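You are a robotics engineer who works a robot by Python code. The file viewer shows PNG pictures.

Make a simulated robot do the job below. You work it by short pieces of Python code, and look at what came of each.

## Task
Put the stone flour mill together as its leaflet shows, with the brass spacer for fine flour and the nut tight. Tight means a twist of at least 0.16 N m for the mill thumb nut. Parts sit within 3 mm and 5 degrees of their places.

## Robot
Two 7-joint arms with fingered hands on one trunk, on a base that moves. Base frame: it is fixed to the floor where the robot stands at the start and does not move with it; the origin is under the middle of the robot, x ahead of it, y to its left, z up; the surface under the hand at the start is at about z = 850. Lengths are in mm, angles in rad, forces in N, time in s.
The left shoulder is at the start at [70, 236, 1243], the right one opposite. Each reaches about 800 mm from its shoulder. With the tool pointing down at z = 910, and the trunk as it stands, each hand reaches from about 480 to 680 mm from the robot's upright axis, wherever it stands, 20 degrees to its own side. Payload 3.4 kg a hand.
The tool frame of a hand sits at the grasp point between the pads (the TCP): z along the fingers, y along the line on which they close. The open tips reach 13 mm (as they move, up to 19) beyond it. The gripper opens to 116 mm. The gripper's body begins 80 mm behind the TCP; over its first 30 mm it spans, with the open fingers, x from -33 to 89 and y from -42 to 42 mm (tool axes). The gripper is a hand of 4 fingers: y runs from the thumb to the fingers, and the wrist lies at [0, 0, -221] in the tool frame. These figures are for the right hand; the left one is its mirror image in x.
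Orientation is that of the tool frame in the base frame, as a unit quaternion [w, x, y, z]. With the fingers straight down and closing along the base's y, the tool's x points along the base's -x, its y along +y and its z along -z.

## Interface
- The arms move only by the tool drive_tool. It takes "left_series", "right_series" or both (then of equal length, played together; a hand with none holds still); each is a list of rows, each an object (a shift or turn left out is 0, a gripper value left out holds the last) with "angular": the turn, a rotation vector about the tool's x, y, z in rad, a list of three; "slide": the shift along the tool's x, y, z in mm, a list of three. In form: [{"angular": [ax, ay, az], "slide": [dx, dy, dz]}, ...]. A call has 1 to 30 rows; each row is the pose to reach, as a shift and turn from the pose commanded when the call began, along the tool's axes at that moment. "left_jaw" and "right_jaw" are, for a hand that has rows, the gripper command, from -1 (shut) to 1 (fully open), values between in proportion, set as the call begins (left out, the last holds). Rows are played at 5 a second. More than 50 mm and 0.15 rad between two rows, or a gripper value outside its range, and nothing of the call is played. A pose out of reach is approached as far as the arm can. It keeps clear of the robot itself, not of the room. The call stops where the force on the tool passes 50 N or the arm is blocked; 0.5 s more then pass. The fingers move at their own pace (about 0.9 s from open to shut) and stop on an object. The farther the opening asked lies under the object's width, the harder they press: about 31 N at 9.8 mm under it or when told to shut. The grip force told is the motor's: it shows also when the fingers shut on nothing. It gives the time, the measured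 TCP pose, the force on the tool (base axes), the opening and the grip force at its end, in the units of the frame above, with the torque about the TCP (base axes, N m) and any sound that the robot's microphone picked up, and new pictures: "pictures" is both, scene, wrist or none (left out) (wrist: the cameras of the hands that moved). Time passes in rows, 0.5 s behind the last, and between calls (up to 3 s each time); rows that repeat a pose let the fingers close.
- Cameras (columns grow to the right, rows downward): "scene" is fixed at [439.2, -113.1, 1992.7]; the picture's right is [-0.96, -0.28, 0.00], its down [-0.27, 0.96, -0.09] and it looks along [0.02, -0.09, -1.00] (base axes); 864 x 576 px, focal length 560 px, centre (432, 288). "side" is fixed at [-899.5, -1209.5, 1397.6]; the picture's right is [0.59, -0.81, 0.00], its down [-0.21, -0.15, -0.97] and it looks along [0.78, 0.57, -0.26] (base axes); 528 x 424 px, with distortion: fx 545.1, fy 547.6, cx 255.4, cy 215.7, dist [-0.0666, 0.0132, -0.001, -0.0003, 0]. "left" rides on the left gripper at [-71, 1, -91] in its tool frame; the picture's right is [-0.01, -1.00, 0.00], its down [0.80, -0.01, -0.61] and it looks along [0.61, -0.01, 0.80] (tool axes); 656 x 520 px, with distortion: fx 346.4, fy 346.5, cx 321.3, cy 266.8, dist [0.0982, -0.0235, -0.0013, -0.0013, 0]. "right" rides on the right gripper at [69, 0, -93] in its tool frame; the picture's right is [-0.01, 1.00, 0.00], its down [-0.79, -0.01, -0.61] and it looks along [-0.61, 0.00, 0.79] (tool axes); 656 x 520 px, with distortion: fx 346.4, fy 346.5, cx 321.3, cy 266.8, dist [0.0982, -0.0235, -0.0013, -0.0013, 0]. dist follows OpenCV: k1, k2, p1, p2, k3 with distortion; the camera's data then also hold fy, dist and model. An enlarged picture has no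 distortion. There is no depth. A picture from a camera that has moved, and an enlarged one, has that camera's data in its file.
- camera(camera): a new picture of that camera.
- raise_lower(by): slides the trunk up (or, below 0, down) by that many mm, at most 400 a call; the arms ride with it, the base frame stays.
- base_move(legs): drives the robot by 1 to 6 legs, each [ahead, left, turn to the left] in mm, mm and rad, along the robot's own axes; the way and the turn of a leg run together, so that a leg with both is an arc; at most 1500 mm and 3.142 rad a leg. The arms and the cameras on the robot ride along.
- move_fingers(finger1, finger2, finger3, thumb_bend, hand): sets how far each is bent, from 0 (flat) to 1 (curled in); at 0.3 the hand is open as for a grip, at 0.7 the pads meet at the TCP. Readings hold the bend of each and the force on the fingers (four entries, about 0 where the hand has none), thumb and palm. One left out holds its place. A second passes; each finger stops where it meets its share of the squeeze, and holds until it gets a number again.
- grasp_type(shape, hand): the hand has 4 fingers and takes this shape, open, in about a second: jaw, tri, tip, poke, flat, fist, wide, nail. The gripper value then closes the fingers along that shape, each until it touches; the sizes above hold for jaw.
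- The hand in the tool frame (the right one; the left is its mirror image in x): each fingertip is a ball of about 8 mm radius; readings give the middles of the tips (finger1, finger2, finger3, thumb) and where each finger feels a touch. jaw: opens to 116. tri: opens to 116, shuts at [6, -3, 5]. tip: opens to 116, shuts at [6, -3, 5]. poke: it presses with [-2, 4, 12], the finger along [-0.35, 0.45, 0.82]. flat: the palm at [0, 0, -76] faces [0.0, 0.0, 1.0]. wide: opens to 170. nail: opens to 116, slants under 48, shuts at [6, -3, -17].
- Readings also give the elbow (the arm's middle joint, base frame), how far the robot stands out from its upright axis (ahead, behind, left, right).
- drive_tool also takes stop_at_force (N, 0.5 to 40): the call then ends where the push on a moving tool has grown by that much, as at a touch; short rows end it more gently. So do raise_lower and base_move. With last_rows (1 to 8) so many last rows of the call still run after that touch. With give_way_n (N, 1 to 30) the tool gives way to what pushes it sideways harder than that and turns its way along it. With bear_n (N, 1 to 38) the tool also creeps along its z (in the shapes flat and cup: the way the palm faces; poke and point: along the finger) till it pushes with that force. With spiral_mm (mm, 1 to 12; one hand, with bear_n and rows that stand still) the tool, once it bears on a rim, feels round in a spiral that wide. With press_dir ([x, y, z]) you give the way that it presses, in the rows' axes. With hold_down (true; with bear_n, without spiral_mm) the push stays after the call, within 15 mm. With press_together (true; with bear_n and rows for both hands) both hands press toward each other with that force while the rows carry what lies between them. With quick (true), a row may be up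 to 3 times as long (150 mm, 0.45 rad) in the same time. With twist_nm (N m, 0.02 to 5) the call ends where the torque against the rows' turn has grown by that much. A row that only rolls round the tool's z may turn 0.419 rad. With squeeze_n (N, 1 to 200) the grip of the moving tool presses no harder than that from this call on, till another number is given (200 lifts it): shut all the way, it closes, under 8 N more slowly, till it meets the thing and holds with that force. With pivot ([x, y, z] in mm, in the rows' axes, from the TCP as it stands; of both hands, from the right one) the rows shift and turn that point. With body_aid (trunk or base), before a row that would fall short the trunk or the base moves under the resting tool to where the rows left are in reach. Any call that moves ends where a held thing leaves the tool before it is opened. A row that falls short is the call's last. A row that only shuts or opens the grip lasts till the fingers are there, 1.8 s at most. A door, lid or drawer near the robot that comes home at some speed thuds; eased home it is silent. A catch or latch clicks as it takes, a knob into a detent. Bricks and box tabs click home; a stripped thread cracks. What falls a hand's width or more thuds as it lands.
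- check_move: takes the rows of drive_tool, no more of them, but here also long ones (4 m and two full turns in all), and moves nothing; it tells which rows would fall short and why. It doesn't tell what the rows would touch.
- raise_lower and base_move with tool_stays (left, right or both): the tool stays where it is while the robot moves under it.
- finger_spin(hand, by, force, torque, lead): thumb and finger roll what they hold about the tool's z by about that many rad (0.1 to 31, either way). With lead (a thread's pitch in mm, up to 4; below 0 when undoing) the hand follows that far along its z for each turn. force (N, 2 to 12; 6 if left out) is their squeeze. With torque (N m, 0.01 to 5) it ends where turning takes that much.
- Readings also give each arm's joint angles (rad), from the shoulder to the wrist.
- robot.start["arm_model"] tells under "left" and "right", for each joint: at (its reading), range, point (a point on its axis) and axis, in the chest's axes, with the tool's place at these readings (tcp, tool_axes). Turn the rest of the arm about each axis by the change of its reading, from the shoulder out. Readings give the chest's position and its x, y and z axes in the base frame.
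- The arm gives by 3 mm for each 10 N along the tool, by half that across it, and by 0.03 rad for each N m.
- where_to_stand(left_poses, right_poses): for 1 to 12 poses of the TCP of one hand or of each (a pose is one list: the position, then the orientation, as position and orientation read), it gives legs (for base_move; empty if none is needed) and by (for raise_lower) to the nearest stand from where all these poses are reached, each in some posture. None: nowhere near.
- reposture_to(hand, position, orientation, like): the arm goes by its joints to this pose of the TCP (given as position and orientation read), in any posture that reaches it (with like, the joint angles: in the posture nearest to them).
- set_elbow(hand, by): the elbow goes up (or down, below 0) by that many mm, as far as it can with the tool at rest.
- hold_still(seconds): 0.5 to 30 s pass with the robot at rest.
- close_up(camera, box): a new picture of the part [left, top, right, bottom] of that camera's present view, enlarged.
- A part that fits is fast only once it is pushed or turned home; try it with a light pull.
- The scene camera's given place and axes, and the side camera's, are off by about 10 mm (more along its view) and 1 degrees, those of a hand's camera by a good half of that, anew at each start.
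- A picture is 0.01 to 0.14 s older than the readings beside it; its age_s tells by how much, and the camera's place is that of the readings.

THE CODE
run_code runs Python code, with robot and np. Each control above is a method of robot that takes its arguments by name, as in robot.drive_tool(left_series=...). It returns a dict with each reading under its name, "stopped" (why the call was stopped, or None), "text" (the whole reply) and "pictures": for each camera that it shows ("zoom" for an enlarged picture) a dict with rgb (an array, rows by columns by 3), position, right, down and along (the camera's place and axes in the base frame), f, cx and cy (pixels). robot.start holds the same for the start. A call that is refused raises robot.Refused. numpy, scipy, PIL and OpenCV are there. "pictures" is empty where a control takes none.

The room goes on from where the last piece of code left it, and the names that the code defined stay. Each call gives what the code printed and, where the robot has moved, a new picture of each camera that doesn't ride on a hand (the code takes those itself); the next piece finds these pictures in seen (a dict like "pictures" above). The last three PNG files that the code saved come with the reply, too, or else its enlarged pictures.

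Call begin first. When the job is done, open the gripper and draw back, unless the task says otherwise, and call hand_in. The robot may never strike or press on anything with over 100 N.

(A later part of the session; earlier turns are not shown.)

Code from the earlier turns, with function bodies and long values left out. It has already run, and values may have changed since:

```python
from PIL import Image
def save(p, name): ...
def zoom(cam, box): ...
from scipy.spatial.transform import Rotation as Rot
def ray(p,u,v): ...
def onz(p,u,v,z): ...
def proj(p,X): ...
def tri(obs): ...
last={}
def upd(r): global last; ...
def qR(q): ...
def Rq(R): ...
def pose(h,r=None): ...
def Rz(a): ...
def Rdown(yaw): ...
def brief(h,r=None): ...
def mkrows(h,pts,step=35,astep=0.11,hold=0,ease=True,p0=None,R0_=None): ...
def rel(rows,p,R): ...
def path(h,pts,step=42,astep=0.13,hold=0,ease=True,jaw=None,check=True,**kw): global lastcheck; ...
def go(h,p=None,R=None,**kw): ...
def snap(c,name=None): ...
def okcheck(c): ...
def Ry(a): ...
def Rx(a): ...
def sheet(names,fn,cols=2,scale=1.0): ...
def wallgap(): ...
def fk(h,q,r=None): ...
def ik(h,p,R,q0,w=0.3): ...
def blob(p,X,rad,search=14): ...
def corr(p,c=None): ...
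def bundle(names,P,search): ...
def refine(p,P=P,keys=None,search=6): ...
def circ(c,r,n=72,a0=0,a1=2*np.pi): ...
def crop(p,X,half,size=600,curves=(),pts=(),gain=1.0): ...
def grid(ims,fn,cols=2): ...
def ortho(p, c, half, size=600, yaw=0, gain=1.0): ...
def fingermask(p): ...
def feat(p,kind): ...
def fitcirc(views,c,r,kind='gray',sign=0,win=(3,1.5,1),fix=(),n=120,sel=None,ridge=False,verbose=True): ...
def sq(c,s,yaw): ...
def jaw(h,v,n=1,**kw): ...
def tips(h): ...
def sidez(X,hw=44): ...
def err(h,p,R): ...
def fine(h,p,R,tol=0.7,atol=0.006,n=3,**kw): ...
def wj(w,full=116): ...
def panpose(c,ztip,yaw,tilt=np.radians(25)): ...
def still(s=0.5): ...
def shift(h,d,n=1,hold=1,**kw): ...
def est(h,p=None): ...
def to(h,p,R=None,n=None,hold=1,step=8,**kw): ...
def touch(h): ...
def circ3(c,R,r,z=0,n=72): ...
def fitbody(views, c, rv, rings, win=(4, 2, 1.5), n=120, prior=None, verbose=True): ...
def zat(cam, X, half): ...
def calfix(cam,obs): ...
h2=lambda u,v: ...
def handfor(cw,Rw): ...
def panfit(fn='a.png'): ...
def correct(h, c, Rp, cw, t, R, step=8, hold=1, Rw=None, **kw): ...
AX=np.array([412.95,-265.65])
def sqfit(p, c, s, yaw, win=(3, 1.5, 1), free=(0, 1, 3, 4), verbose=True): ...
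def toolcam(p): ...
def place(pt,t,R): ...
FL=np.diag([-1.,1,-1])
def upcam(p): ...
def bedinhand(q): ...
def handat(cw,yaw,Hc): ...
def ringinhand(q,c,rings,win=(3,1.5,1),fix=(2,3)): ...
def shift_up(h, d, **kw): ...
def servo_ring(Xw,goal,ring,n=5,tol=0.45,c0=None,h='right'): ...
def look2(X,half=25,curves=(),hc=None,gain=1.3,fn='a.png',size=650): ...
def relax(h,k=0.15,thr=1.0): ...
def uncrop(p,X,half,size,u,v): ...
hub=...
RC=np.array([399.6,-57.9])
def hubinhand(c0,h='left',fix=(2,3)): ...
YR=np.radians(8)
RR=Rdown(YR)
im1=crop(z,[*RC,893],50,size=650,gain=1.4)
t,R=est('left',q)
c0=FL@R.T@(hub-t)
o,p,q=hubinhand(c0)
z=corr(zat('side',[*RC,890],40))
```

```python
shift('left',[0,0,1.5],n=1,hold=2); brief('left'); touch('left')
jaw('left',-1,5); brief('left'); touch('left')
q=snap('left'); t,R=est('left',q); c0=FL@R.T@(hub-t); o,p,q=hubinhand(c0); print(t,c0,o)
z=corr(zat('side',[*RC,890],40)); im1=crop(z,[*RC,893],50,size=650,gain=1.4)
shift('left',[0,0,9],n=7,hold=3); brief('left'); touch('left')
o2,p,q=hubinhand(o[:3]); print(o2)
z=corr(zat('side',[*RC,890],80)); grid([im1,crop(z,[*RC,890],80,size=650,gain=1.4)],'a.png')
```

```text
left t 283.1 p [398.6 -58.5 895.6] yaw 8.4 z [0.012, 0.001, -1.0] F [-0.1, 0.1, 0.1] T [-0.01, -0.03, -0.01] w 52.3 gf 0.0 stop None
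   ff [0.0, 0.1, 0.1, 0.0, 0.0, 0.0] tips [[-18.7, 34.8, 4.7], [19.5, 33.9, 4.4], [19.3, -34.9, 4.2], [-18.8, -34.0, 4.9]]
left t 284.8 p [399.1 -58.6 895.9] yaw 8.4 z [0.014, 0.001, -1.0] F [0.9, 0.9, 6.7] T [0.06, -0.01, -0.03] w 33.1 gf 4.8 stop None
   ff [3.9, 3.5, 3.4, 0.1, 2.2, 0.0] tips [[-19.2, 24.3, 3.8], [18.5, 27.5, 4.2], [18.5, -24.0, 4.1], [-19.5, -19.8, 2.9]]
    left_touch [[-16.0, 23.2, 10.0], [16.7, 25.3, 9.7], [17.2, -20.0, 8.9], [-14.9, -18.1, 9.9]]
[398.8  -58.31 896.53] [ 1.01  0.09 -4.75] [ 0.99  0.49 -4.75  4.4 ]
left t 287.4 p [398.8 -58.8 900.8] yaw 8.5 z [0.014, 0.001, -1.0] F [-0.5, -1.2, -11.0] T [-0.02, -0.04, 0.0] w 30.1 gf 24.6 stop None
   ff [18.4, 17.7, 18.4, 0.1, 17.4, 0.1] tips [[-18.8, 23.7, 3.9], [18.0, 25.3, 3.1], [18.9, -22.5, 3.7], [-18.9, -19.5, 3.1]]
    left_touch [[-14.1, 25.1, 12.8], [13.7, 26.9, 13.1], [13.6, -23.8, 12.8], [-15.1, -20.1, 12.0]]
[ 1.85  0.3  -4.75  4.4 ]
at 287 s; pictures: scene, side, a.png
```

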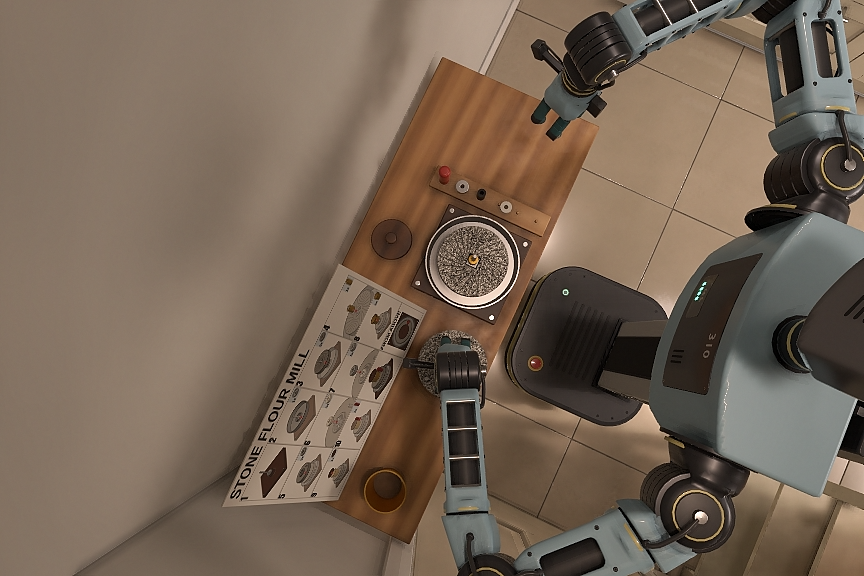

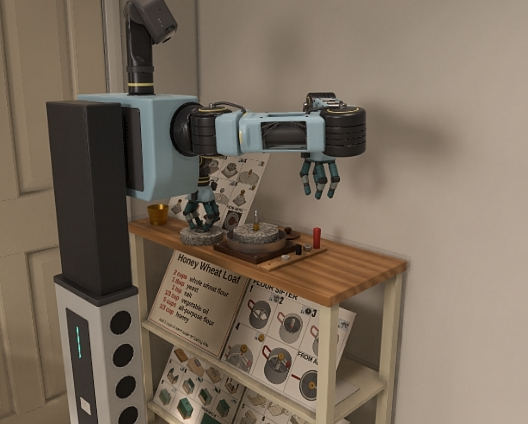

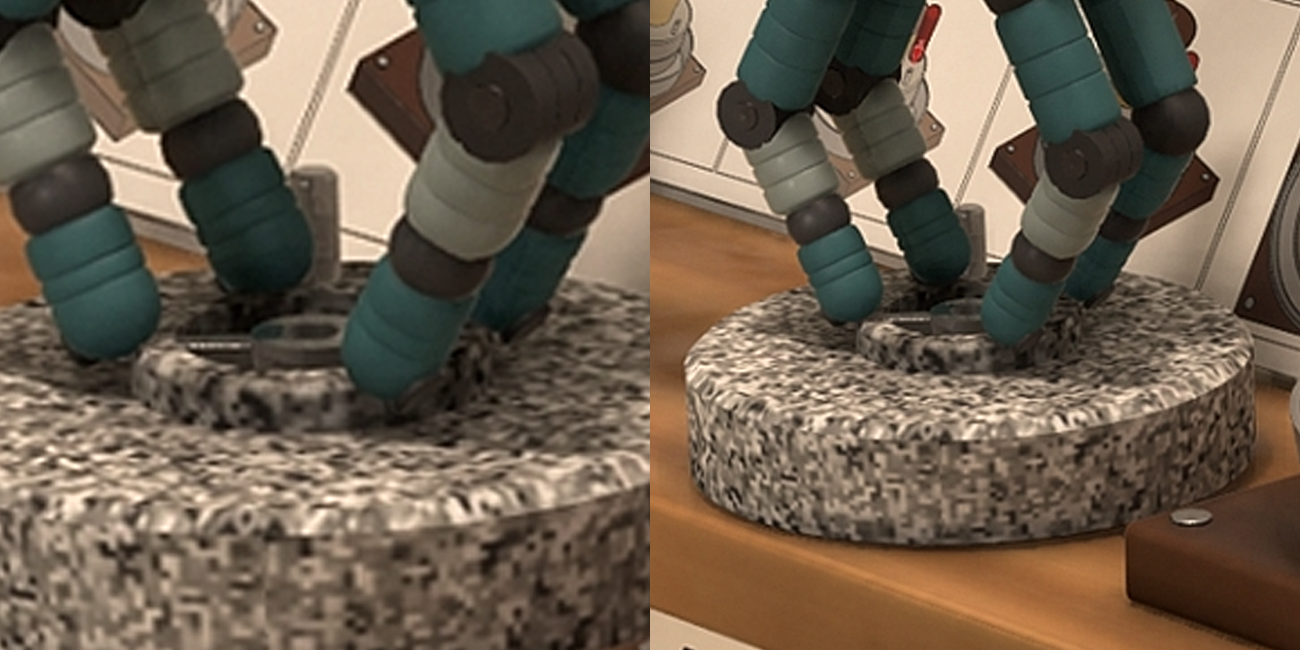

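```python
UA=np.array([0.175,0.985,0]); UN=np.array([0.985,-0.175,0])
shift('left',[0,0,-0.8],n=1,hold=1); brief('left')
shift('left',UA*32,n=16,hold=2); brief('left'); touch('left'); print(wallgap())
shift('left',[0,0,-4.5],n=4,hold=2); brief('left')
jaw('left',wj(56),3); shift('left',[0,0,35],n=5,hold=1,stop_at_force=5); brief('left')
q=snap('left'); t,R=est('left',q); c0=FL@R.T@(hub+32*UA-t); o,p,q=hubinhand(c0); hub2=t+R@FL@o[:3]; print(hub2, wallgap())
Image.fromarray(crop(p,o[:3],80,size=650,curves=[circ(o,4.4),circ(o-[0,0,12,0],69.8)],gain=1.3)).save('a.png')
```

```text
left t 288.9 p [399.5 -58.  903.7] yaw 8.4 z [0.012, 0.003, -1.0] F [0.0, 0.4, 0.5] T [-0.03, 0.03, 0.01] w 7.6 gf 0.1 stop stopped in row 2 (left hand): the held thing left the tool; the commanded pose is now the measured one
left t 289.7 p [399.3 -57.5 904.2] yaw 8.4 z [0.012, 0.003, -1.0] F [0.2, -0.1, -0.1] T [-0.02, 0.04, 0.01] w 0.0 gf 31.1 stop stopped in row 1 (left hand): the held thing left the tool; the commanded pose is now the measured one
   ff [0.1, 0.0, 0.0, 0.0, 0.0, 0.0] tips [[-18.7, 4.4, 6.1], [18.8, 6.1, 3.5], [18.7, -3.8, 4.3], [-18.9, -4.1, 3.6]]
120.50450000000001
left t 291.1 p [398.4 -58.3 902.4] yaw 8.4 z [0.012, 0.003, -1.0] F [-1.5, 1.8, 7.6] T [0.07, -0.01, 0.04] w 0.0 gf 31.0 stop None
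left t 295.5 p [398.5 -57.4 934.9] yaw 8.4 z [0.014, 0.001, -1.0] F [0.0, 0.3, -0.1] T [-0.01, 0.01, -0.02] w 57.2 gf 0.0 stop None
[405.09 -27.05 891.78] 112.10079999999999
at 295 s; pictures: scene, side, a.png
```

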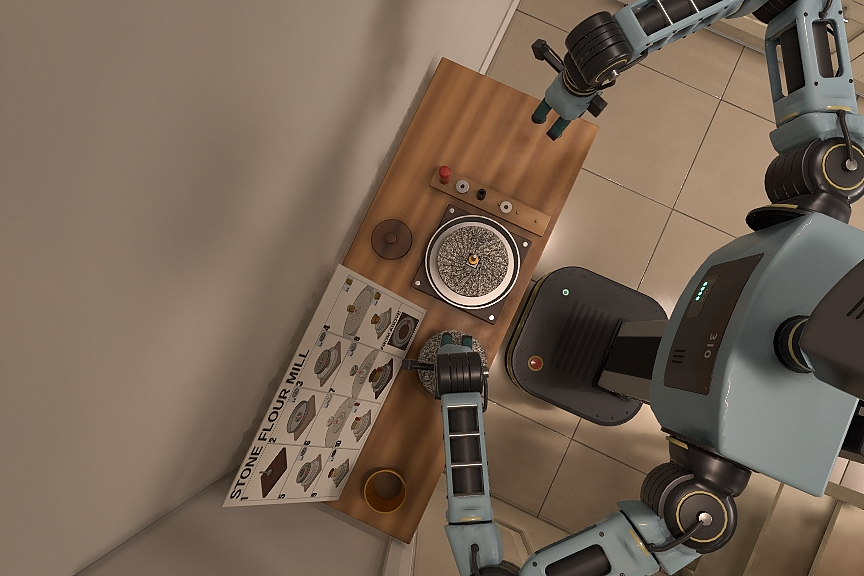

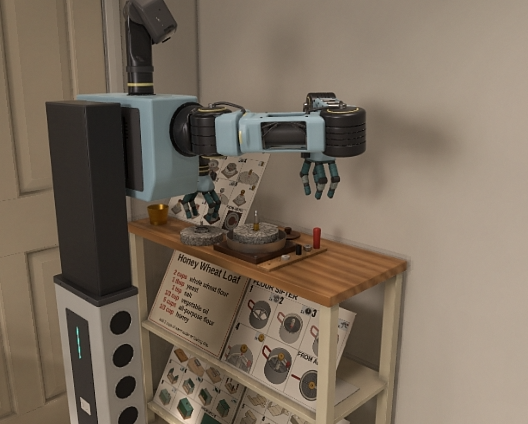

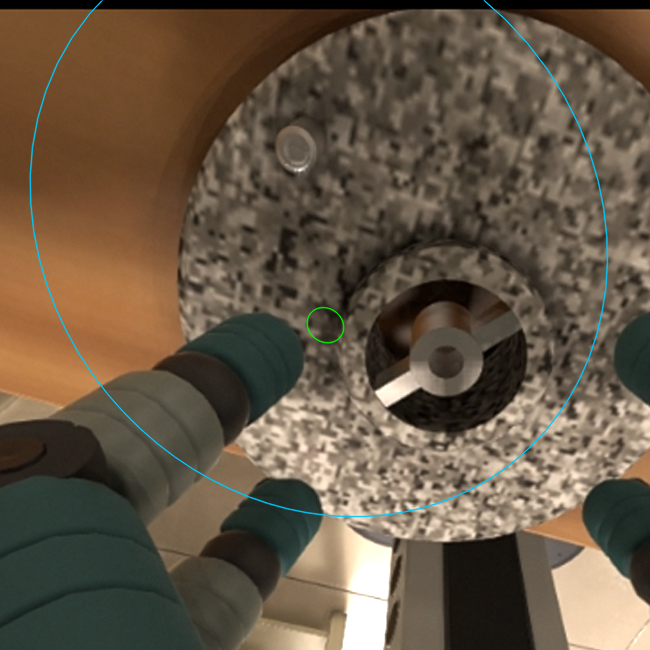

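```python
def must(r=None):
    r=r or last
    if r['stopped']: raise RuntimeError('stopped: '+r['stopped'])
q=snap('left'); t,R=est('left',q); c0=FL@R.T@(hub-t); o,p,q=hubinhand(c0); hub2=t+R@FL@o[:3]; print(hub2)
RC=hub2[:2]; YR=np.radians(-8); RR=Rdown(YR)
go('left',[*RC,950],RR,step=20); must(); upd(robot.grasp_type(shape='wide',hand='left')); jaw('left',0.88,2)
go('left',[*RC,900],RR,step=20); must(); to('left',[*RC,866],RR,step=4,stop_at_force=4); must(); brief('left')
jaw('left',0.5,4,squeeze_n=8); brief('left'); touch('left')
shift('left',UA*37,n=12,hold=2,stop_at_force=22); brief('left'); touch('left'); print(wallgap())
shift('left',-UA*2,n=1,hold=1); jaw('left',0.9,3,squeeze_n=200); shift('left',[0,0,60],n=6,hold=1,stop_at_force=5); brief('left'); print(wallgap())
q=snap('left'); t,R=est('left',q); c0=FL@R.T@(hub2+33*UA-t); o,p,q=hubinhand(c0); hub3=t+R@FL@o[:3]; print(hub3)
Image.fromarray(crop(p,o[:3],80,size=650,curves=[circ(o,4.4),circ(o-[0,0,12,0],69.8)],gain=1.3)).save('a.png')
```

```text
[399.9  -57.64 891.79]
left t 302.8 p [398.  -58.2 866. ] yaw -7.8 z [-0.004, 0.002, -1.0] F [0.4, 0.4, 0.3] T [-0.02, -0.01, -0.01] w 162.1 gf 0.1 stop None
left t 304.6 p [396.7 -57.7 866.7] yaw -7.7 z [0.0, 0.004, -1.0] F [1.2, 1.3, 4.2] T [0.11, -0.06, 0.06] w 136.1 gf 8.4 stop None
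   ff [8.9, 8.3, 7.4, 0.0, 7.7, 0.0] tips [[-19.3, 77.9, -0.9], [19.4, 77.7, -2.3], [18.9, -75.4, -1.7], [-17.7, -74.7, -0.1]]
    left_touch [[-17.9, 69.2, -11.0], [17.0, 69.0, -10.7], [17.5, -65.4, -10.1], [-17.3, -65.1, -10.4]]
left t 307.6 p [403.2 -26.1 869. ] yaw -7.7 z [0.002, -0.004, -1.0] F [-0.8, -7.7, 6.0] T [0.03, 0.0, 0.0] w 136.1 gf 8.1 stop None
   ff [7.2, 4.8, 8.6, 0.1, 10.4, 0.1] tips [[-19.2, 75.7, -2.0], [19.3, 76.1, -1.8], [19.4, -75.5, -1.7], [-17.8, -75.2, -1.7]]
    left_touch [[-18.6, 68.2, -8.8], [16.8, 67.9, -9.2], [18.4, -66.3, -8.3], [-16.6, -67.0, -8.0]]
109.4333
left t 314.0 p [403.3 -21.8 924.8] yaw -7.6 z [0.002, -0.004, -1.0] F [0.0, 0.4, 0.2] T [-0.05, 0.01, -0.04] w 161.3 gf 0.1 stop None
99.47409999999996
[404.95 -27.15 891.8 ]
at 314 s; pictures: scene, side, a.png
```

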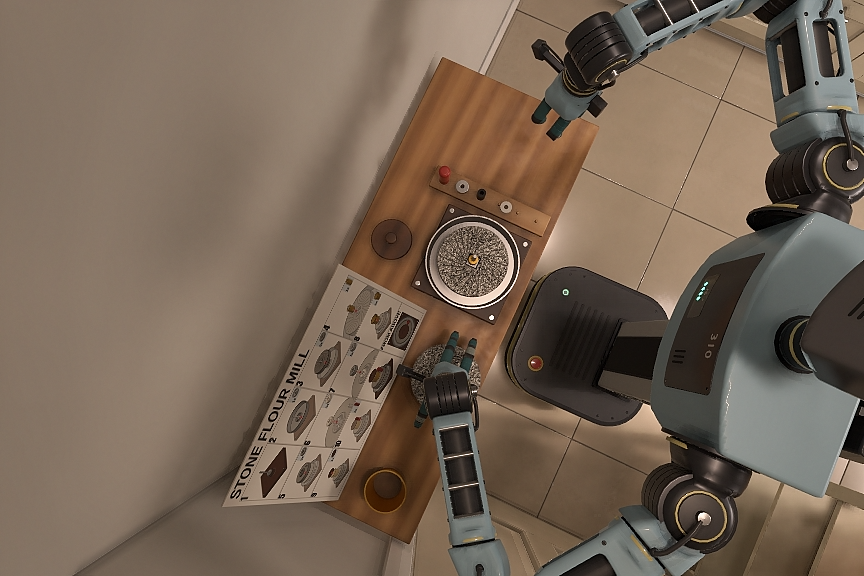

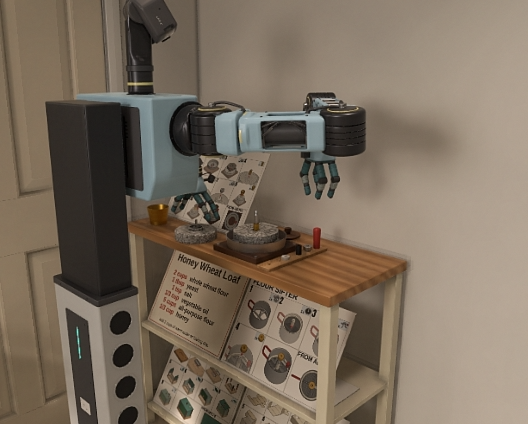

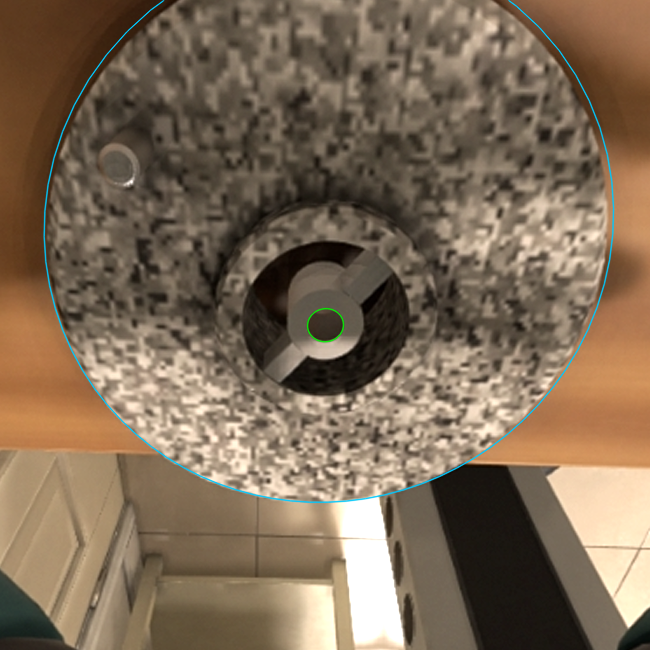

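```python
Sc=corr(dict(seen['scene'],hand='scene')); bx,by,bh=last['robot x, y, heading']
for z_ in (100,250):
    print(z_,[ (Rz(-bh)@(onz(Sc,u,v,z_)-[bx,by,0]))[:2].round() for u,v in[(520,318),(540,280),(560,266),(505,365),(515,390),(610,424),(655,295)]])
RC=np.array([405.,-27.1])
def twoposes(c,ztip,gap=0,beta=np.radians(6),az=np.radians(80),ytip=36):
    # tips of the inner pair touch the rim; c = stone centre
    u=np.array([np.cos(az),np.sin(az),0]); rad=np.sqrt(78**2-ytip**2)+gap; out={}
    for h,s in(('left',1),('right',-1)):
        R=Rot.from_rotvec(np.cross([0,0,1.],s*u)*beta).as_matrix()@Rdown(az)
        tipmid=np.array([c[0],c[1],ztip])+s*u*rad
        out[h]=(tipmid-R@np.array([19*s,0,5]),R)
    return out
print(twoposes(RC,869))
for dh,up,back in((0,0,0),(0.3,60,15),(0.22,60,10)):
    hd=bh+dh; r_={'chest axes':Rz(hd).T.tolist(),'chest position':[bx-back,by,1243+up]}
    keep=last; last=dict(last,**r_)
    for c,z_ in((RC,869),(RC,1010),(AX,1010),(AX,936)):
        T=twoposes(c,z_); s=''
        for h in('left','right'):
            q,e=ik(h,*T[h],np.array([1.6,0.7,-1.7,1.7,-1.5,1.4,0.8 if h=='left' else 1.3]))
            el=fk(h,q)[2][3]; s+=' %s e%.1f q%s gap %.0f'%(h,e,q,363-0.155*el[0]-0.988*el[1])
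        print(dh,z_,s)
    last=keep
```

```text
100 [array([223.,  -1.]), array([ 211., -148.]), array([ 167., -219.]), array([208., 165.]), array([144., 228.]), array([-188.,  204.]), array([-165., -256.])]
250 [array([241.,  12.]), array([ 230., -123.]), array([ 189., -189.]), array([227., 165.]), array([168., 223.]), array([-138.,  201.]), array([-117., -223.])]
{'left': (array([420.39,  60.17, 871.99]), array([[-0.17, -0.98, -0.02],
       [-0.98,  0.17, -0.1 ],
       [ 0.1 , -0.  , -0.99]])), 'right': (array([ 389.61, -114.37,  871.99]), array([[-0.17, -0.98,  0.02],
       [-0.98,  0.17,  0.1 ],
       [-0.1 ,  0.  , -0.99]]))}
0 869  left e0.0 q[ 0.97  1.29 -1.37  1.88 -1.75  1.21  0.56] gap 72 right e0.0 q[ 1.25 -0.17 -1.7   1.16 -1.82  1.28  1.4 ] gap 725
0 1010  left e0.0 q[ 1.4   1.4  -1.42  2.02 -1.52  1.51  0.6 ] gap 63 right e0.0 q[ 1.65 -0.13 -1.68  1.32 -1.45  1.37  1.46] gap 735
0 1010  left e0.0 q[ 1.67  0.65 -1.71  1.81 -1.47  1.38  1.13] gap 185 right e0.0 q[ 1.66  0.64 -1.71  1.83 -1.48  1.37  1.19] gap 941
0 936  left e0.0 q[ 1.46  0.63 -1.69  1.77 -1.65  1.31  1.12] gap 188 right e0.0 q[ 1.46  0.63 -1.7   1.79 -1.66  1.31  1.19] gap 938
0.3 869  left e0.0 q[ 1.13  0.66 -1.59  1.35 -1.75  1.18  0.38] gap 119 right e0.0 q[ 1.16  0.21 -1.72  1.36 -1.93  1.17  1.56] gap 725
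0.3 1010  left e0.0 q[ 1.48  0.79 -1.66  1.6  -1.55  1.37  0.48] gap 92 right e0.0 q[ 1.52  0.28 -1.73  1.61 -1.63  1.29  1.66] gap 739
0.3 1010  left e0.0 q[ 1.5   0.12 -1.71  1.31 -1.53  1.34  0.86] gap 234 right e0.0 q[ 1.36  1.11 -1.56  2.06 -1.71  1.35  1.27] gap 951
0.3 936  left e0.0 q[ 1.32  0.09 -1.69  1.2  -1.69  1.27  0.81] gap 247 right e0.0 q[ 1.13  1.05 -1.53  1.96 -1.87  1.24  1.25] gap 942
0.22 869  left e0.0 q[ 1.09  0.82 -1.56  1.48 -1.78  1.17  0.44] gap 105 right e0.0 q[ 1.15  0.09 -1.72  1.28 -1.92  1.18  1.51] gap 724
0.22 1010  left e0.0 q[ 1.44  0.95 -1.62  1.72 -1.58  1.38  0.52] gap 80 right e0.0 q[ 1.52  0.17 -1.73  1.53 -1.62  1.3   1.61] gap 738
0.22 1010  left e0.0 q[ 1.51  0.26 -1.72  1.46 -1.54  1.32  0.94] gap 218 right e0.0 q[ 1.41  0.98 -1.62  2.   -1.69  1.35  1.26] gap 949
0.22 936  left e0.0 q[ 1.33  0.23 -1.7   1.35 -1.7   1.26  0.9 ] gap 228 right e0.0 q[ 1.19  0.93 -1.59  1.9  -1.85  1.25  1.24] gap 941
at 314 s; pictures: none, as the robot has not moved
```

```python
t,R=pose('left'); go('left',[400,-90,1010],R); must(); upd(robot.grasp_type(shape='jaw',hand='left'))
go('left',[410,-200,1080],Rdown(np.radians(55)),jaw=wj(56)); must(); print(wallgap(),last['left_joint angles'],last['left_elbow'])
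r=upd(robot.base_move(legs=[[-15,0,0.33]])); must(); print(r['robot x, y, heading'],wallgap(),r['chest position'],r['trunk travel left (down, up)'])
brief('left');brief('right')
up=r['trunk travel left (down, up)'][1]-148
r=upd(robot.raise_lower(by=float(up))); must(); print(r['chest position'],r['trunk travel left (down, up)'])
T=twoposes(RC,869,gap=8)
go('left',T['left'][0]+[0,-40,110],T['left'][1]); must(); print(wallgap(),last['left_joint angles'],last['left_elbow'])
```

```text
212.1084 [1.693, 0.541, -1.607, 1.827, -1.47, 1.573, 0.826] [334.8, 100.2, 1298.2]
[-49.0, -202.8, 0.182] 129.1422 [-42.6, -201.7, 1269.3] [-776.0, 164.0]
left t 320.8 p [ 367.8  -54.6 1078.5] yaw 73.9 z [0.002, 0.007, -1.0] F [-0.6, 0.4, 0.8] T [-0.03, 0.01, 0.02] w 56.4 gf 0.1 stop None
right t 320.8 p [ 406.7 -385.7 1080.9] yaw 168.7 z [-0.0, -0.002, -1.0] F [-0.1, -1.0, 0.3] T [0.03, 0.03, 0.01] w 36.4 gf 0.1 stop None
[-42.7, -201.1, 1283.7] [-792.0, 148.0]
107.05599999999998 [1.475, 0.672, -1.681, 1.574, -1.557, 1.346, 0.541] [182.0, 230.5, 1259.5]
at 323 s; pictures: scene, side
```

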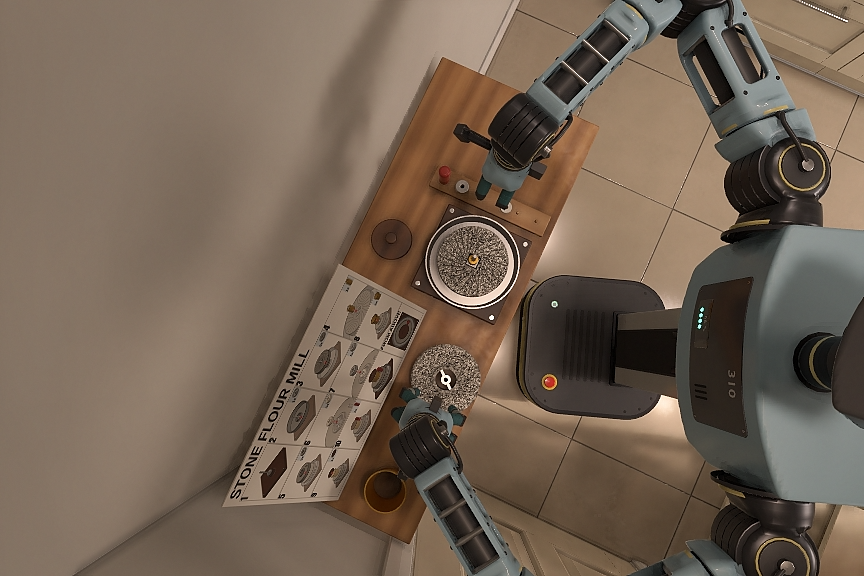

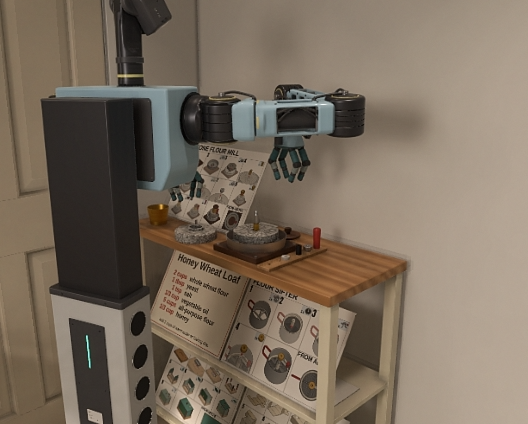

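```python
go('left',T['left'][0]+[0,0,48],T['left'][1],step=20); must(); print(wallgap(),last['left_joint angles'],last['left_elbow'])
go('right',[400,-300,1070],Rdown(np.radians(100)),jaw=wj(56)); must()
go('right',T['right'][0]+[0,0,170],T['right'][1]); must()
go('right',T['right'][0]+[0,0,60],T['right'][1],step=20); must(); print(last['right_joint angles'],last['right_elbow'])
brief('left');brief('right'); print(tips('left'),tips('right'))
save(corr(zat('scene',[*RC,880],170)),'a.png'); save(zat('side',[400,-50,920],130),'b.png')
grid([snap('left')['rgb'],snap('right')['rgb']],'c.png')
```

```text
103.88490000000002 [1.365, 0.698, -1.717, 1.464, -1.606, 1.232, 0.412] [172.5, 235.2, 1232.0]
[1.3, 0.354, -1.684, 1.618, -1.852, 1.276, 1.663] [327.9, -444.2, 1217.9]
left t 332.7 p [422.6  67.8 918.3] yaw 80.2 z [-0.017, -0.103, -0.994] F [0.0, 0.1, -0.6] T [0.0, -0.03, -0.01] w 56.6 gf 0.0 stop None
right t 332.7 p [ 388.1 -125.5  929.3] yaw 79.8 z [0.019, 0.102, -0.995] F [0.4, 0.4, -0.2] T [0.0, -0.01, 0.0] w 56.8 gf 0.0 stop None
[[-18.9  35.7   3.9]
 [ 19.1  35.6   4.4]
 [ 19.4 -36.1   3.8]
 [-17.5 -36.9   5.1]] [[ 18.8  35.6   3.8]
 [-18.7  35.9   4.4]
 [-18.7 -36.6   4.9]
 [ 17.3 -36.6   5.1]]
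at 333 s; pictures: scene, side, a.png, b.png, c.png
```

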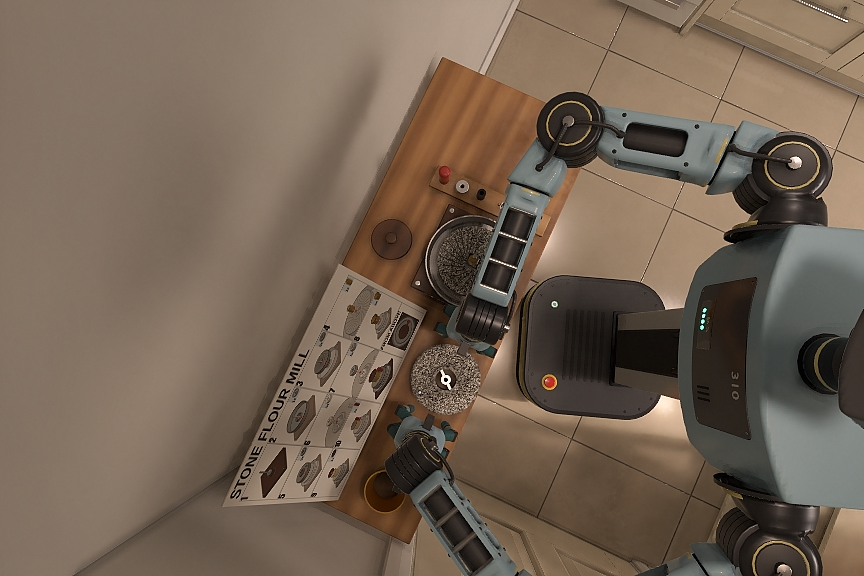

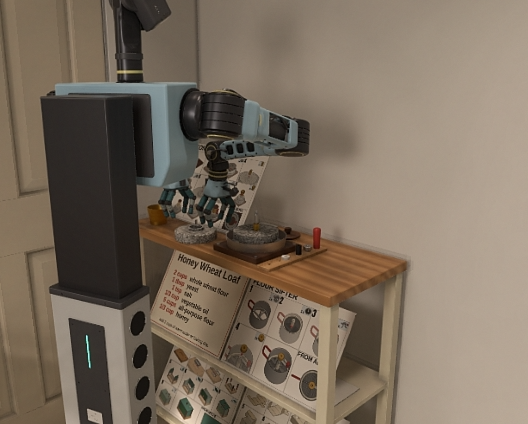

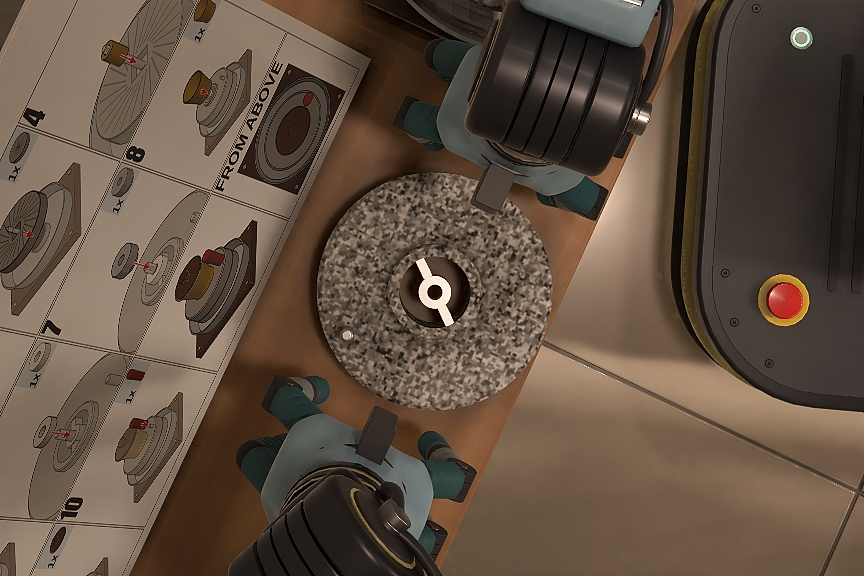

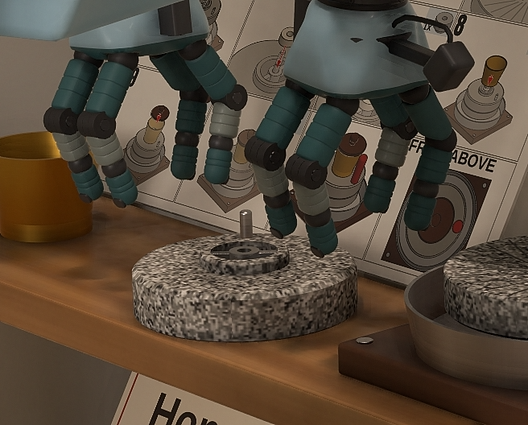

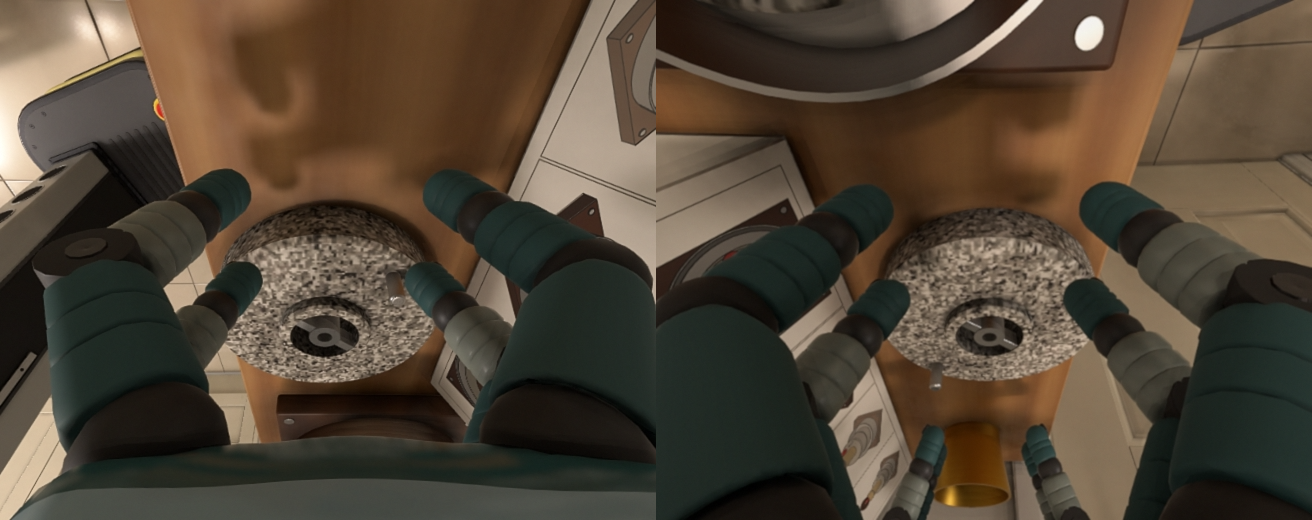

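```python
T=twoposes(RC,867,gap=5)
for h in('left','right'):
    to(h,T[h][0]+[0,0,22],T[h][1],step=8,stop_at_force=4); must()
    to(h,T[h][0],T[h][1],step=4,stop_at_force=4); must(); brief(h)
print(wallgap())
U80=np.array([np.cos(np.radians(80)),np.sin(np.radians(80)),0])
for h,s in(('left',1),('right',-1)):
    shift(h,-s*U80*9,n=9,hold=0,stop_at_force=2.5); brief(h); touch(h)
save(zat('side',[400,-40,900],110),'b.png')
grid([snap('left')['rgb'],snap('right')['rgb']],'c.png')
```

```text
left t 336.0 p [421.   65.6 869.4] yaw 80.2 z [-0.018, -0.106, -0.994] F [0.3, 0.2, -0.6] T [-0.03, -0.01, -0.04] w 56.6 gf 0.1 stop None
right t 339.8 p [ 389.7 -118.1  870.5] yaw 80.3 z [0.016, 0.102, -0.995] F [-0.6, -0.6, 0.6] T [0.03, 0.01, 0.0] w 56.8 gf 0.0 stop None
121.14580000000001
left t 342.0 p [421.6  60.3 871.7] yaw 79.8 z [-0.019, -0.099, -0.995] F [-1.2, 2.4, 0.3] T [0.05, -0.03, -0.12] w 56.7 gf 0.1 stop stopped in row 9 (left hand): the force on the tool changed by as much as was asked; the commanded pose now lies on the row's line, as far along as the tool got
   ff [0.0, 2.1, 0.0, 0.0, 0.0, 0.0] tips [[-18.9, 35.7, 3.9], [19.5, 37.5, 4.0], [19.4, -36.1, 3.8], [-17.5, -36.9, 5.1]]
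    left_touch [None, [24.2, 35.2, 5.4], None, None]
right t 344.4 p [ 391.9 -110.8  871.7] yaw 80.4 z [0.014, 0.104, -0.995] F [-1.0, -0.9, -0.4] T [-0.04, 0.03, 0.04] w 56.9 gf 0.2 stop stopped in row 9 (right hand): the force on the tool changed by as much as was asked; the commanded pose now lies on the row's line, as far along as the tool got
   ff [0.0, 1.3, 0.2, 0.0, 0.1, 0.0] tips [[18.8, 35.6, 3.8], [-19.1, 36.9, 5.5], [-18.7, -36.6, 4.9], [17.3, -36.6, 5.1]]
    left_touch [None, [24.8, 34.4, 5.4], None, None]
    right_touch [None, [-24.8, 34.4, 5.7], None, None]
at 344 s; pictures: scene, side, b.png, c.png
```

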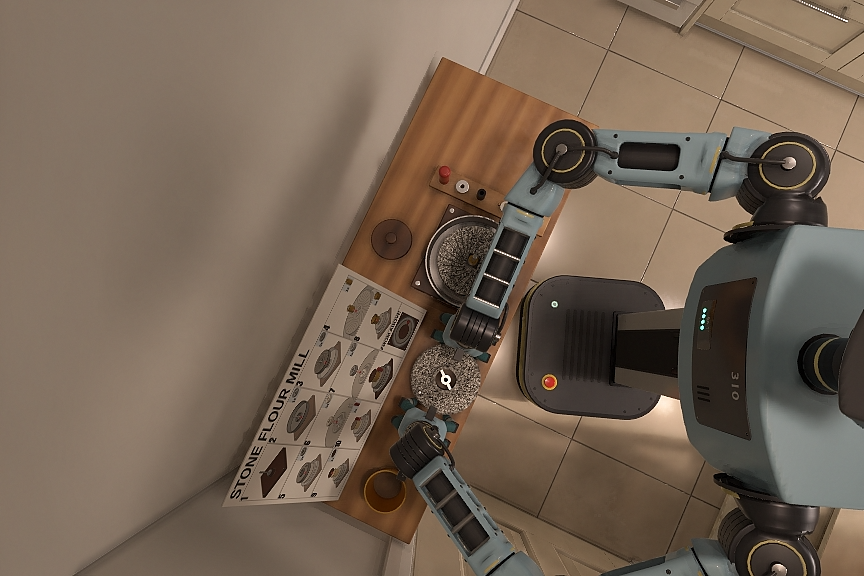

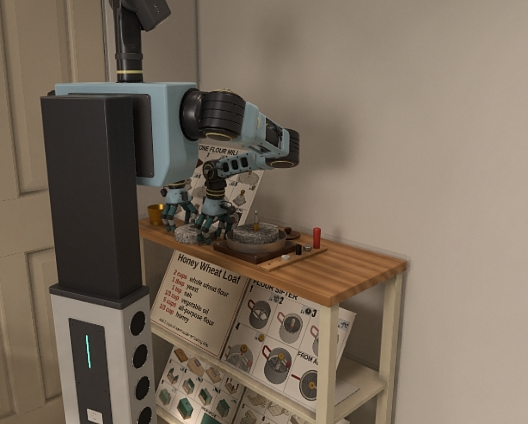

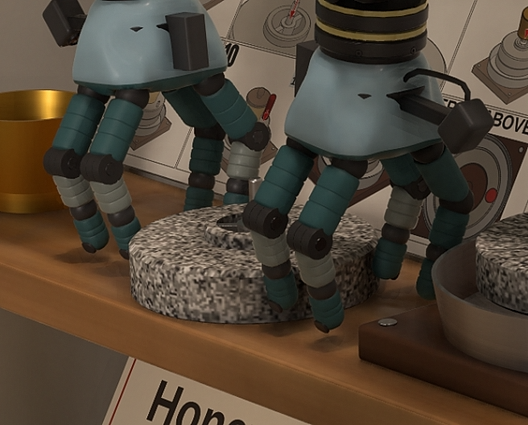

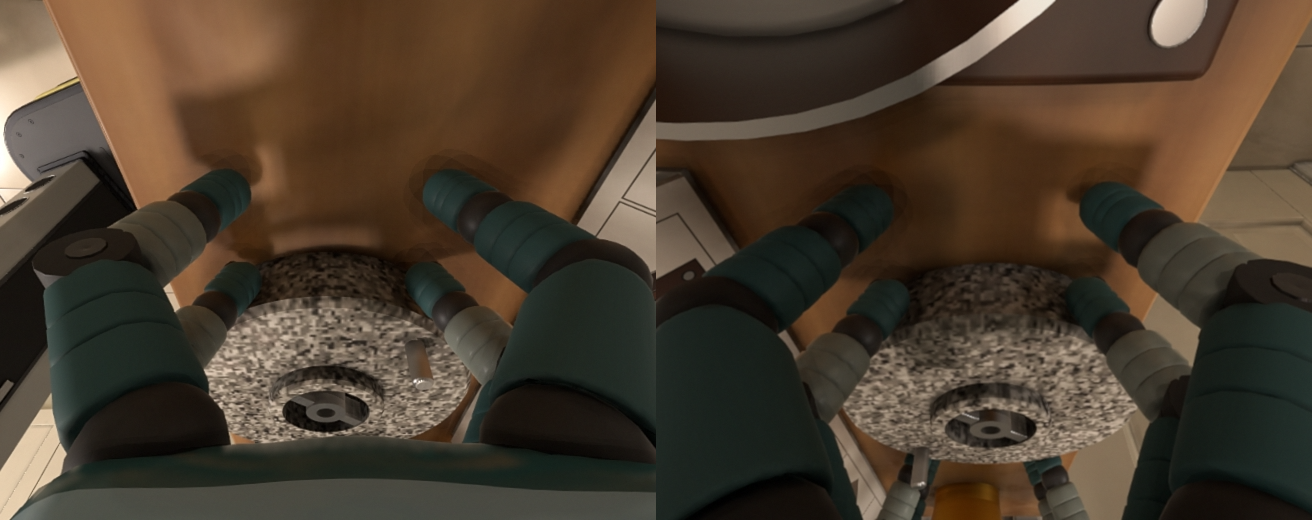

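```python
def both(dl,dr,n=1,hold=1,ease=False,rot=None,pivot=None,**kw):
    a={}
    for h,d in(('left',dl),('right',dr)):
        p,R=pose(h); d=np.array(d,float); rows=[]
        for i in range(n):
            s=(i+1)/n
            if ease: s=3*s*s-2*s**3
            dd=d*s; row={}
            if rot is not None:
                Q=Rot.from_rotvec(np.array(rot)*s); dd=dd+Q.apply(p-pivot)-(p-pivot); row['angular']=(R.T@np.array(rot)*s).tolist()
            row['slide']=(R.T@dd).tolist(); rows.append(row)
        a[h+'_series']=rows+[rows[-1]]*hold
    return upd(robot.drive_tool(**a,**kw))
def b2():
    for h in('left','right'):
        tc=last.get(h+'_touch') or [None]*4
        print(' ',h,pose(h)[0],'F',last[h+'_ft_force'],'T',last[h+'_torque'],'ff',last[h+'_finger forces'][:5],'tipy',tips(h)[1:3,1],'touch',tc[1],tc[2])
    print('  t',last['t'],'squeeze %.1f'%sqz(),'Fz %.1f'%(last['left_ft_force'][2]+last['right_ft_force'][2]),last['stopped'] or '')
def sqz(): return (np.array(last['left_ft_force'])-np.array(last['right_ft_force']))@U80/2
for i in range(7):
    both(-U80*1.6,U80*1.6,n=2,hold=2); b2(); must()
    if sqz()>27: break
```

```text
left [421.4  59.1 869.4] F [0.1, 3.5, -0.3] T [0.01, 0.01, -0.22] ff [0.0, 4.4, 0.0, 0.1, 0.0] tipy [ 37.5 -36.1] touch [23.8, 34.4, 5.6] None
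  right [ 390.3 -110.9  870.3] F [-0.7, -2.2, -0.4] T [-0.03, -0.03, 0.06] ff [0.1, 2.5, 0.7, 0.1, 0.1] tipy [ 37.2 -36.2] touch [-24.1, 32.6, 5.2] [-24.2, -32.2, 6.1]
  t 345.8 squeeze 2.9 Fz -0.7 
  left [421.4  58.6 869.7] F [1.0, 6.8, -0.5] T [0.06, -0.01, -0.26] ff [0.0, 7.0, 0.1, 0.0, 0.1] tipy [ 36.5 -36.1] touch [24.3, 34.6, 5.1] None
  right [ 390.8 -109.8  870.7] F [-1.2, -5.3, -0.5] T [-0.01, 0.05, 0.14] ff [0.0, 4.8, 1.6, 0.0, 0.1] tipy [ 37.1 -37. ] touch [-24.1, 34.7, 6.4] [-24.2, -32.5, 5.5]
  t 346.8 squeeze 6.1 Fz -1.0 
  left [419.1  59.9 870.5] F [1.0, 9.6, 1.6] T [0.01, 0.05, -0.32] ff [0.1, 9.3, 0.1, 0.1, 0.0] tipy [ 35.8 -36.1] touch [24.5, 34.2, 5.4] None
  right [ 391.  -109.4  870.5] F [-2.2, -8.5, -1.1] T [-0.06, 0.01, 0.17] ff [0.1, 7.0, 2.8, 0.0, 0.1] tipy [ 37.2 -37.1] touch [-23.4, 34.3, 4.8] [-23.6, -32.4, 4.8]
  t 347.7 squeeze 9.2 Fz 0.5 
  left [420.4  58.6 871.1] F [2.6, 14.8, 2.0] T [0.04, 0.02, -0.49] ff [0.0, 14.1, 0.4, 0.0, 0.0] tipy [ 35.8 -36.1] touch [22.4, 35.0, 4.9] [24.8, -33.8, 5.1]
  right [ 391.4 -109.3  871.3] F [-3.9, -15.7, 1.4] T [0.01, 0.05, 0.22] ff [0.1, 10.9, 4.9, 0.1, 0.0] tipy [ 37.2 -37.1] touch [-23.0, 35.2, 5.3] [-22.9, -32.7, 4.1]
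  t 348.7 squeeze 15.6 Fz 3.4 
  left [420.7  58.3 871. ] F [2.5, 17.6, -0.3] T [0.08, -0.05, -0.61] ff [0.0, 16.6, 0.4, 0.1, 0.0] tipy [ 36.9 -36.9] touch [22.3, 35.9, 5.3] [25.0, -34.6, 5.2]
  right [ 391.9 -108.9  871.5] F [-4.2, -19.6, 1.5] T [-0.07, -0.03, 0.41] ff [0.0, 14.8, 5.3, 0.0, 0.1] tipy [ 37.2 -37.1] touch [-23.4, 35.4, 5.9] [-23.8, -33.4, 4.9]
  t 349.7 squeeze 18.9 Fz 1.2 
  left [420.2  58.1 871.6] F [3.7, 22.1, 1.0] T [0.09, 0.02, -0.68] ff [0.0, 20.0, 1.1, 0.0, 0.0] tipy [ 37.4 -36.9] touch [22.7, 35.2, 6.8] [24.8, -33.3, 5.2]
  right [ 391.7 -108.1  869.4] F [-5.2, -23.6, 3.3] T [0.02, 0.06, 0.4] ff [0.1, 16.9, 6.6, 0.1, 0.0] tipy [ 37.2 -37.1] touch [-23.1, 33.6, 4.6] [-23.2, -34.1, 5.4]
  t 350.6 squeeze 23.3 Fz 4.3 
  left [419.8  58.1 869.9] F [4.5, 25.7, -1.4] T [0.06, -0.05, -0.73] ff [0.0, 21.9, 2.6, 0.0, 0.1] tipy [ 37.5 -36.9] touch [22.3, 34.5, 4.9] [23.5, -33.7, 4.6]
  right [ 392.  -107.9  869.5] F [-4.2, -26.7, 3.4] T [0.0, 0.01, 0.46] ff [0.1, 20.0, 7.6, 0.0, 0.1] tipy [ 37.2 -37.1] touch [-22.9, 35.1, 4.8] [-22.7, -33.9, 5.8]
  t 351.7 squeeze 26.6 Fz 2.0
at 352 s; pictures: scene, side
```

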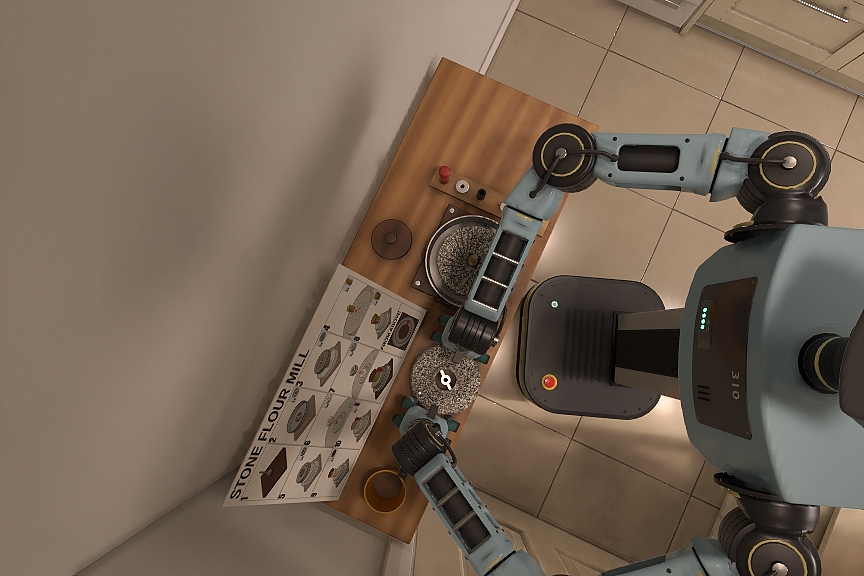

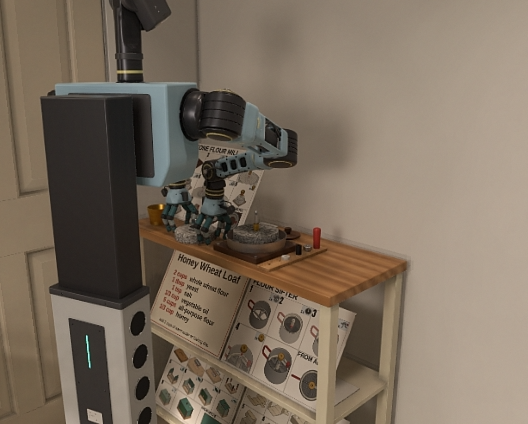

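```python
def adj(rl,rr,dl=(0,0,0),dr=(0,0,0),n=2,hold=2):
    a={}
    for h,rv,d in(('left',rl,dl),('right',rr,dr)):
        p,R=pose(h); rows=[{'slide':(R.T@np.array(d,float)*(i+1)/n).tolist(),'angular':(R.T@np.array(rv,float)*(i+1)/n).tolist()} for i in range(n)]
        a[h+'_series']=rows+[rows[-1]]*hold
    return upd(robot.drive_tool(**a))
for i in range(4):
    tl,tr=last['left_torque'][2],last['right_torque'][2]
    if max(abs(tl),abs(tr))<0.1: break
    adj([0,0,0.04*tl],[0,0,0.04*tr]); b2(); must()
```

```text
left [421.3  57.4 870.6] F [3.8, 23.2, -0.7] T [0.07, -0.03, -0.4] ff [0.1, 17.1, 6.4, 0.0, 0.1] tipy [ 37.6 -36.9] touch [22.9, 35.6, 4.3] [24.7, -33.2, 5.2]
  right [ 392.1 -108.   869.4] F [-3.8, -24.7, 2.6] T [-0.01, 0.07, 0.25] ff [0.0, 16.4, 9.4, 0.0, 0.1] tipy [ 37.2 -37.1] touch [-23.7, 33.4, 5.3] [-23.3, -33.9, 5.8]
  t 352.9 squeeze 24.2 Fz 1.9 
  left [421.1  57.3 870.7] F [4.4, 25.1, 0.6] T [0.06, 0.03, -0.11] ff [0.0, 14.5, 11.1, 0.0, 0.0] tipy [ 37.6 -36.9] touch [23.4, 35.3, 5.8] [23.2, -34.8, 5.2]
  right [ 392.7 -108.2  870.2] F [-3.1, -26.2, 3.1] T [0.0, 0.03, 0.01] ff [0.0, 14.5, 13.5, 0.1, 0.0] tipy [ 37.2 -37.1] touch [-22.9, 33.3, 4.6] [-22.9, -33.8, 5.1]
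  t 354.3 squeeze 25.9 Fz 3.7 
  left [421.1  57.2 870.6] F [5.5, 24.1, -0.8] T [0.09, -0.01, -0.02] ff [0.0, 12.8, 12.9, 0.1, 0.0] tipy [ 37.6 -36.9] touch [22.3, 35.2, 5.6] [22.7, -34.6, 5.1]
  right [ 392.8 -108.2  870.1] F [-4.0, -26.5, 2.9] T [0.01, 0.01, 0.06] ff [0.2, 14.9, 14.1, 0.1, 0.1] tipy [ 37.2 -37.1] touch [-23.0, 34.7, 4.7] [-22.8, -33.8, 5.3]
  t 355.2 squeeze 25.7 Fz 2.1
at 355 s; pictures: scene, side
```

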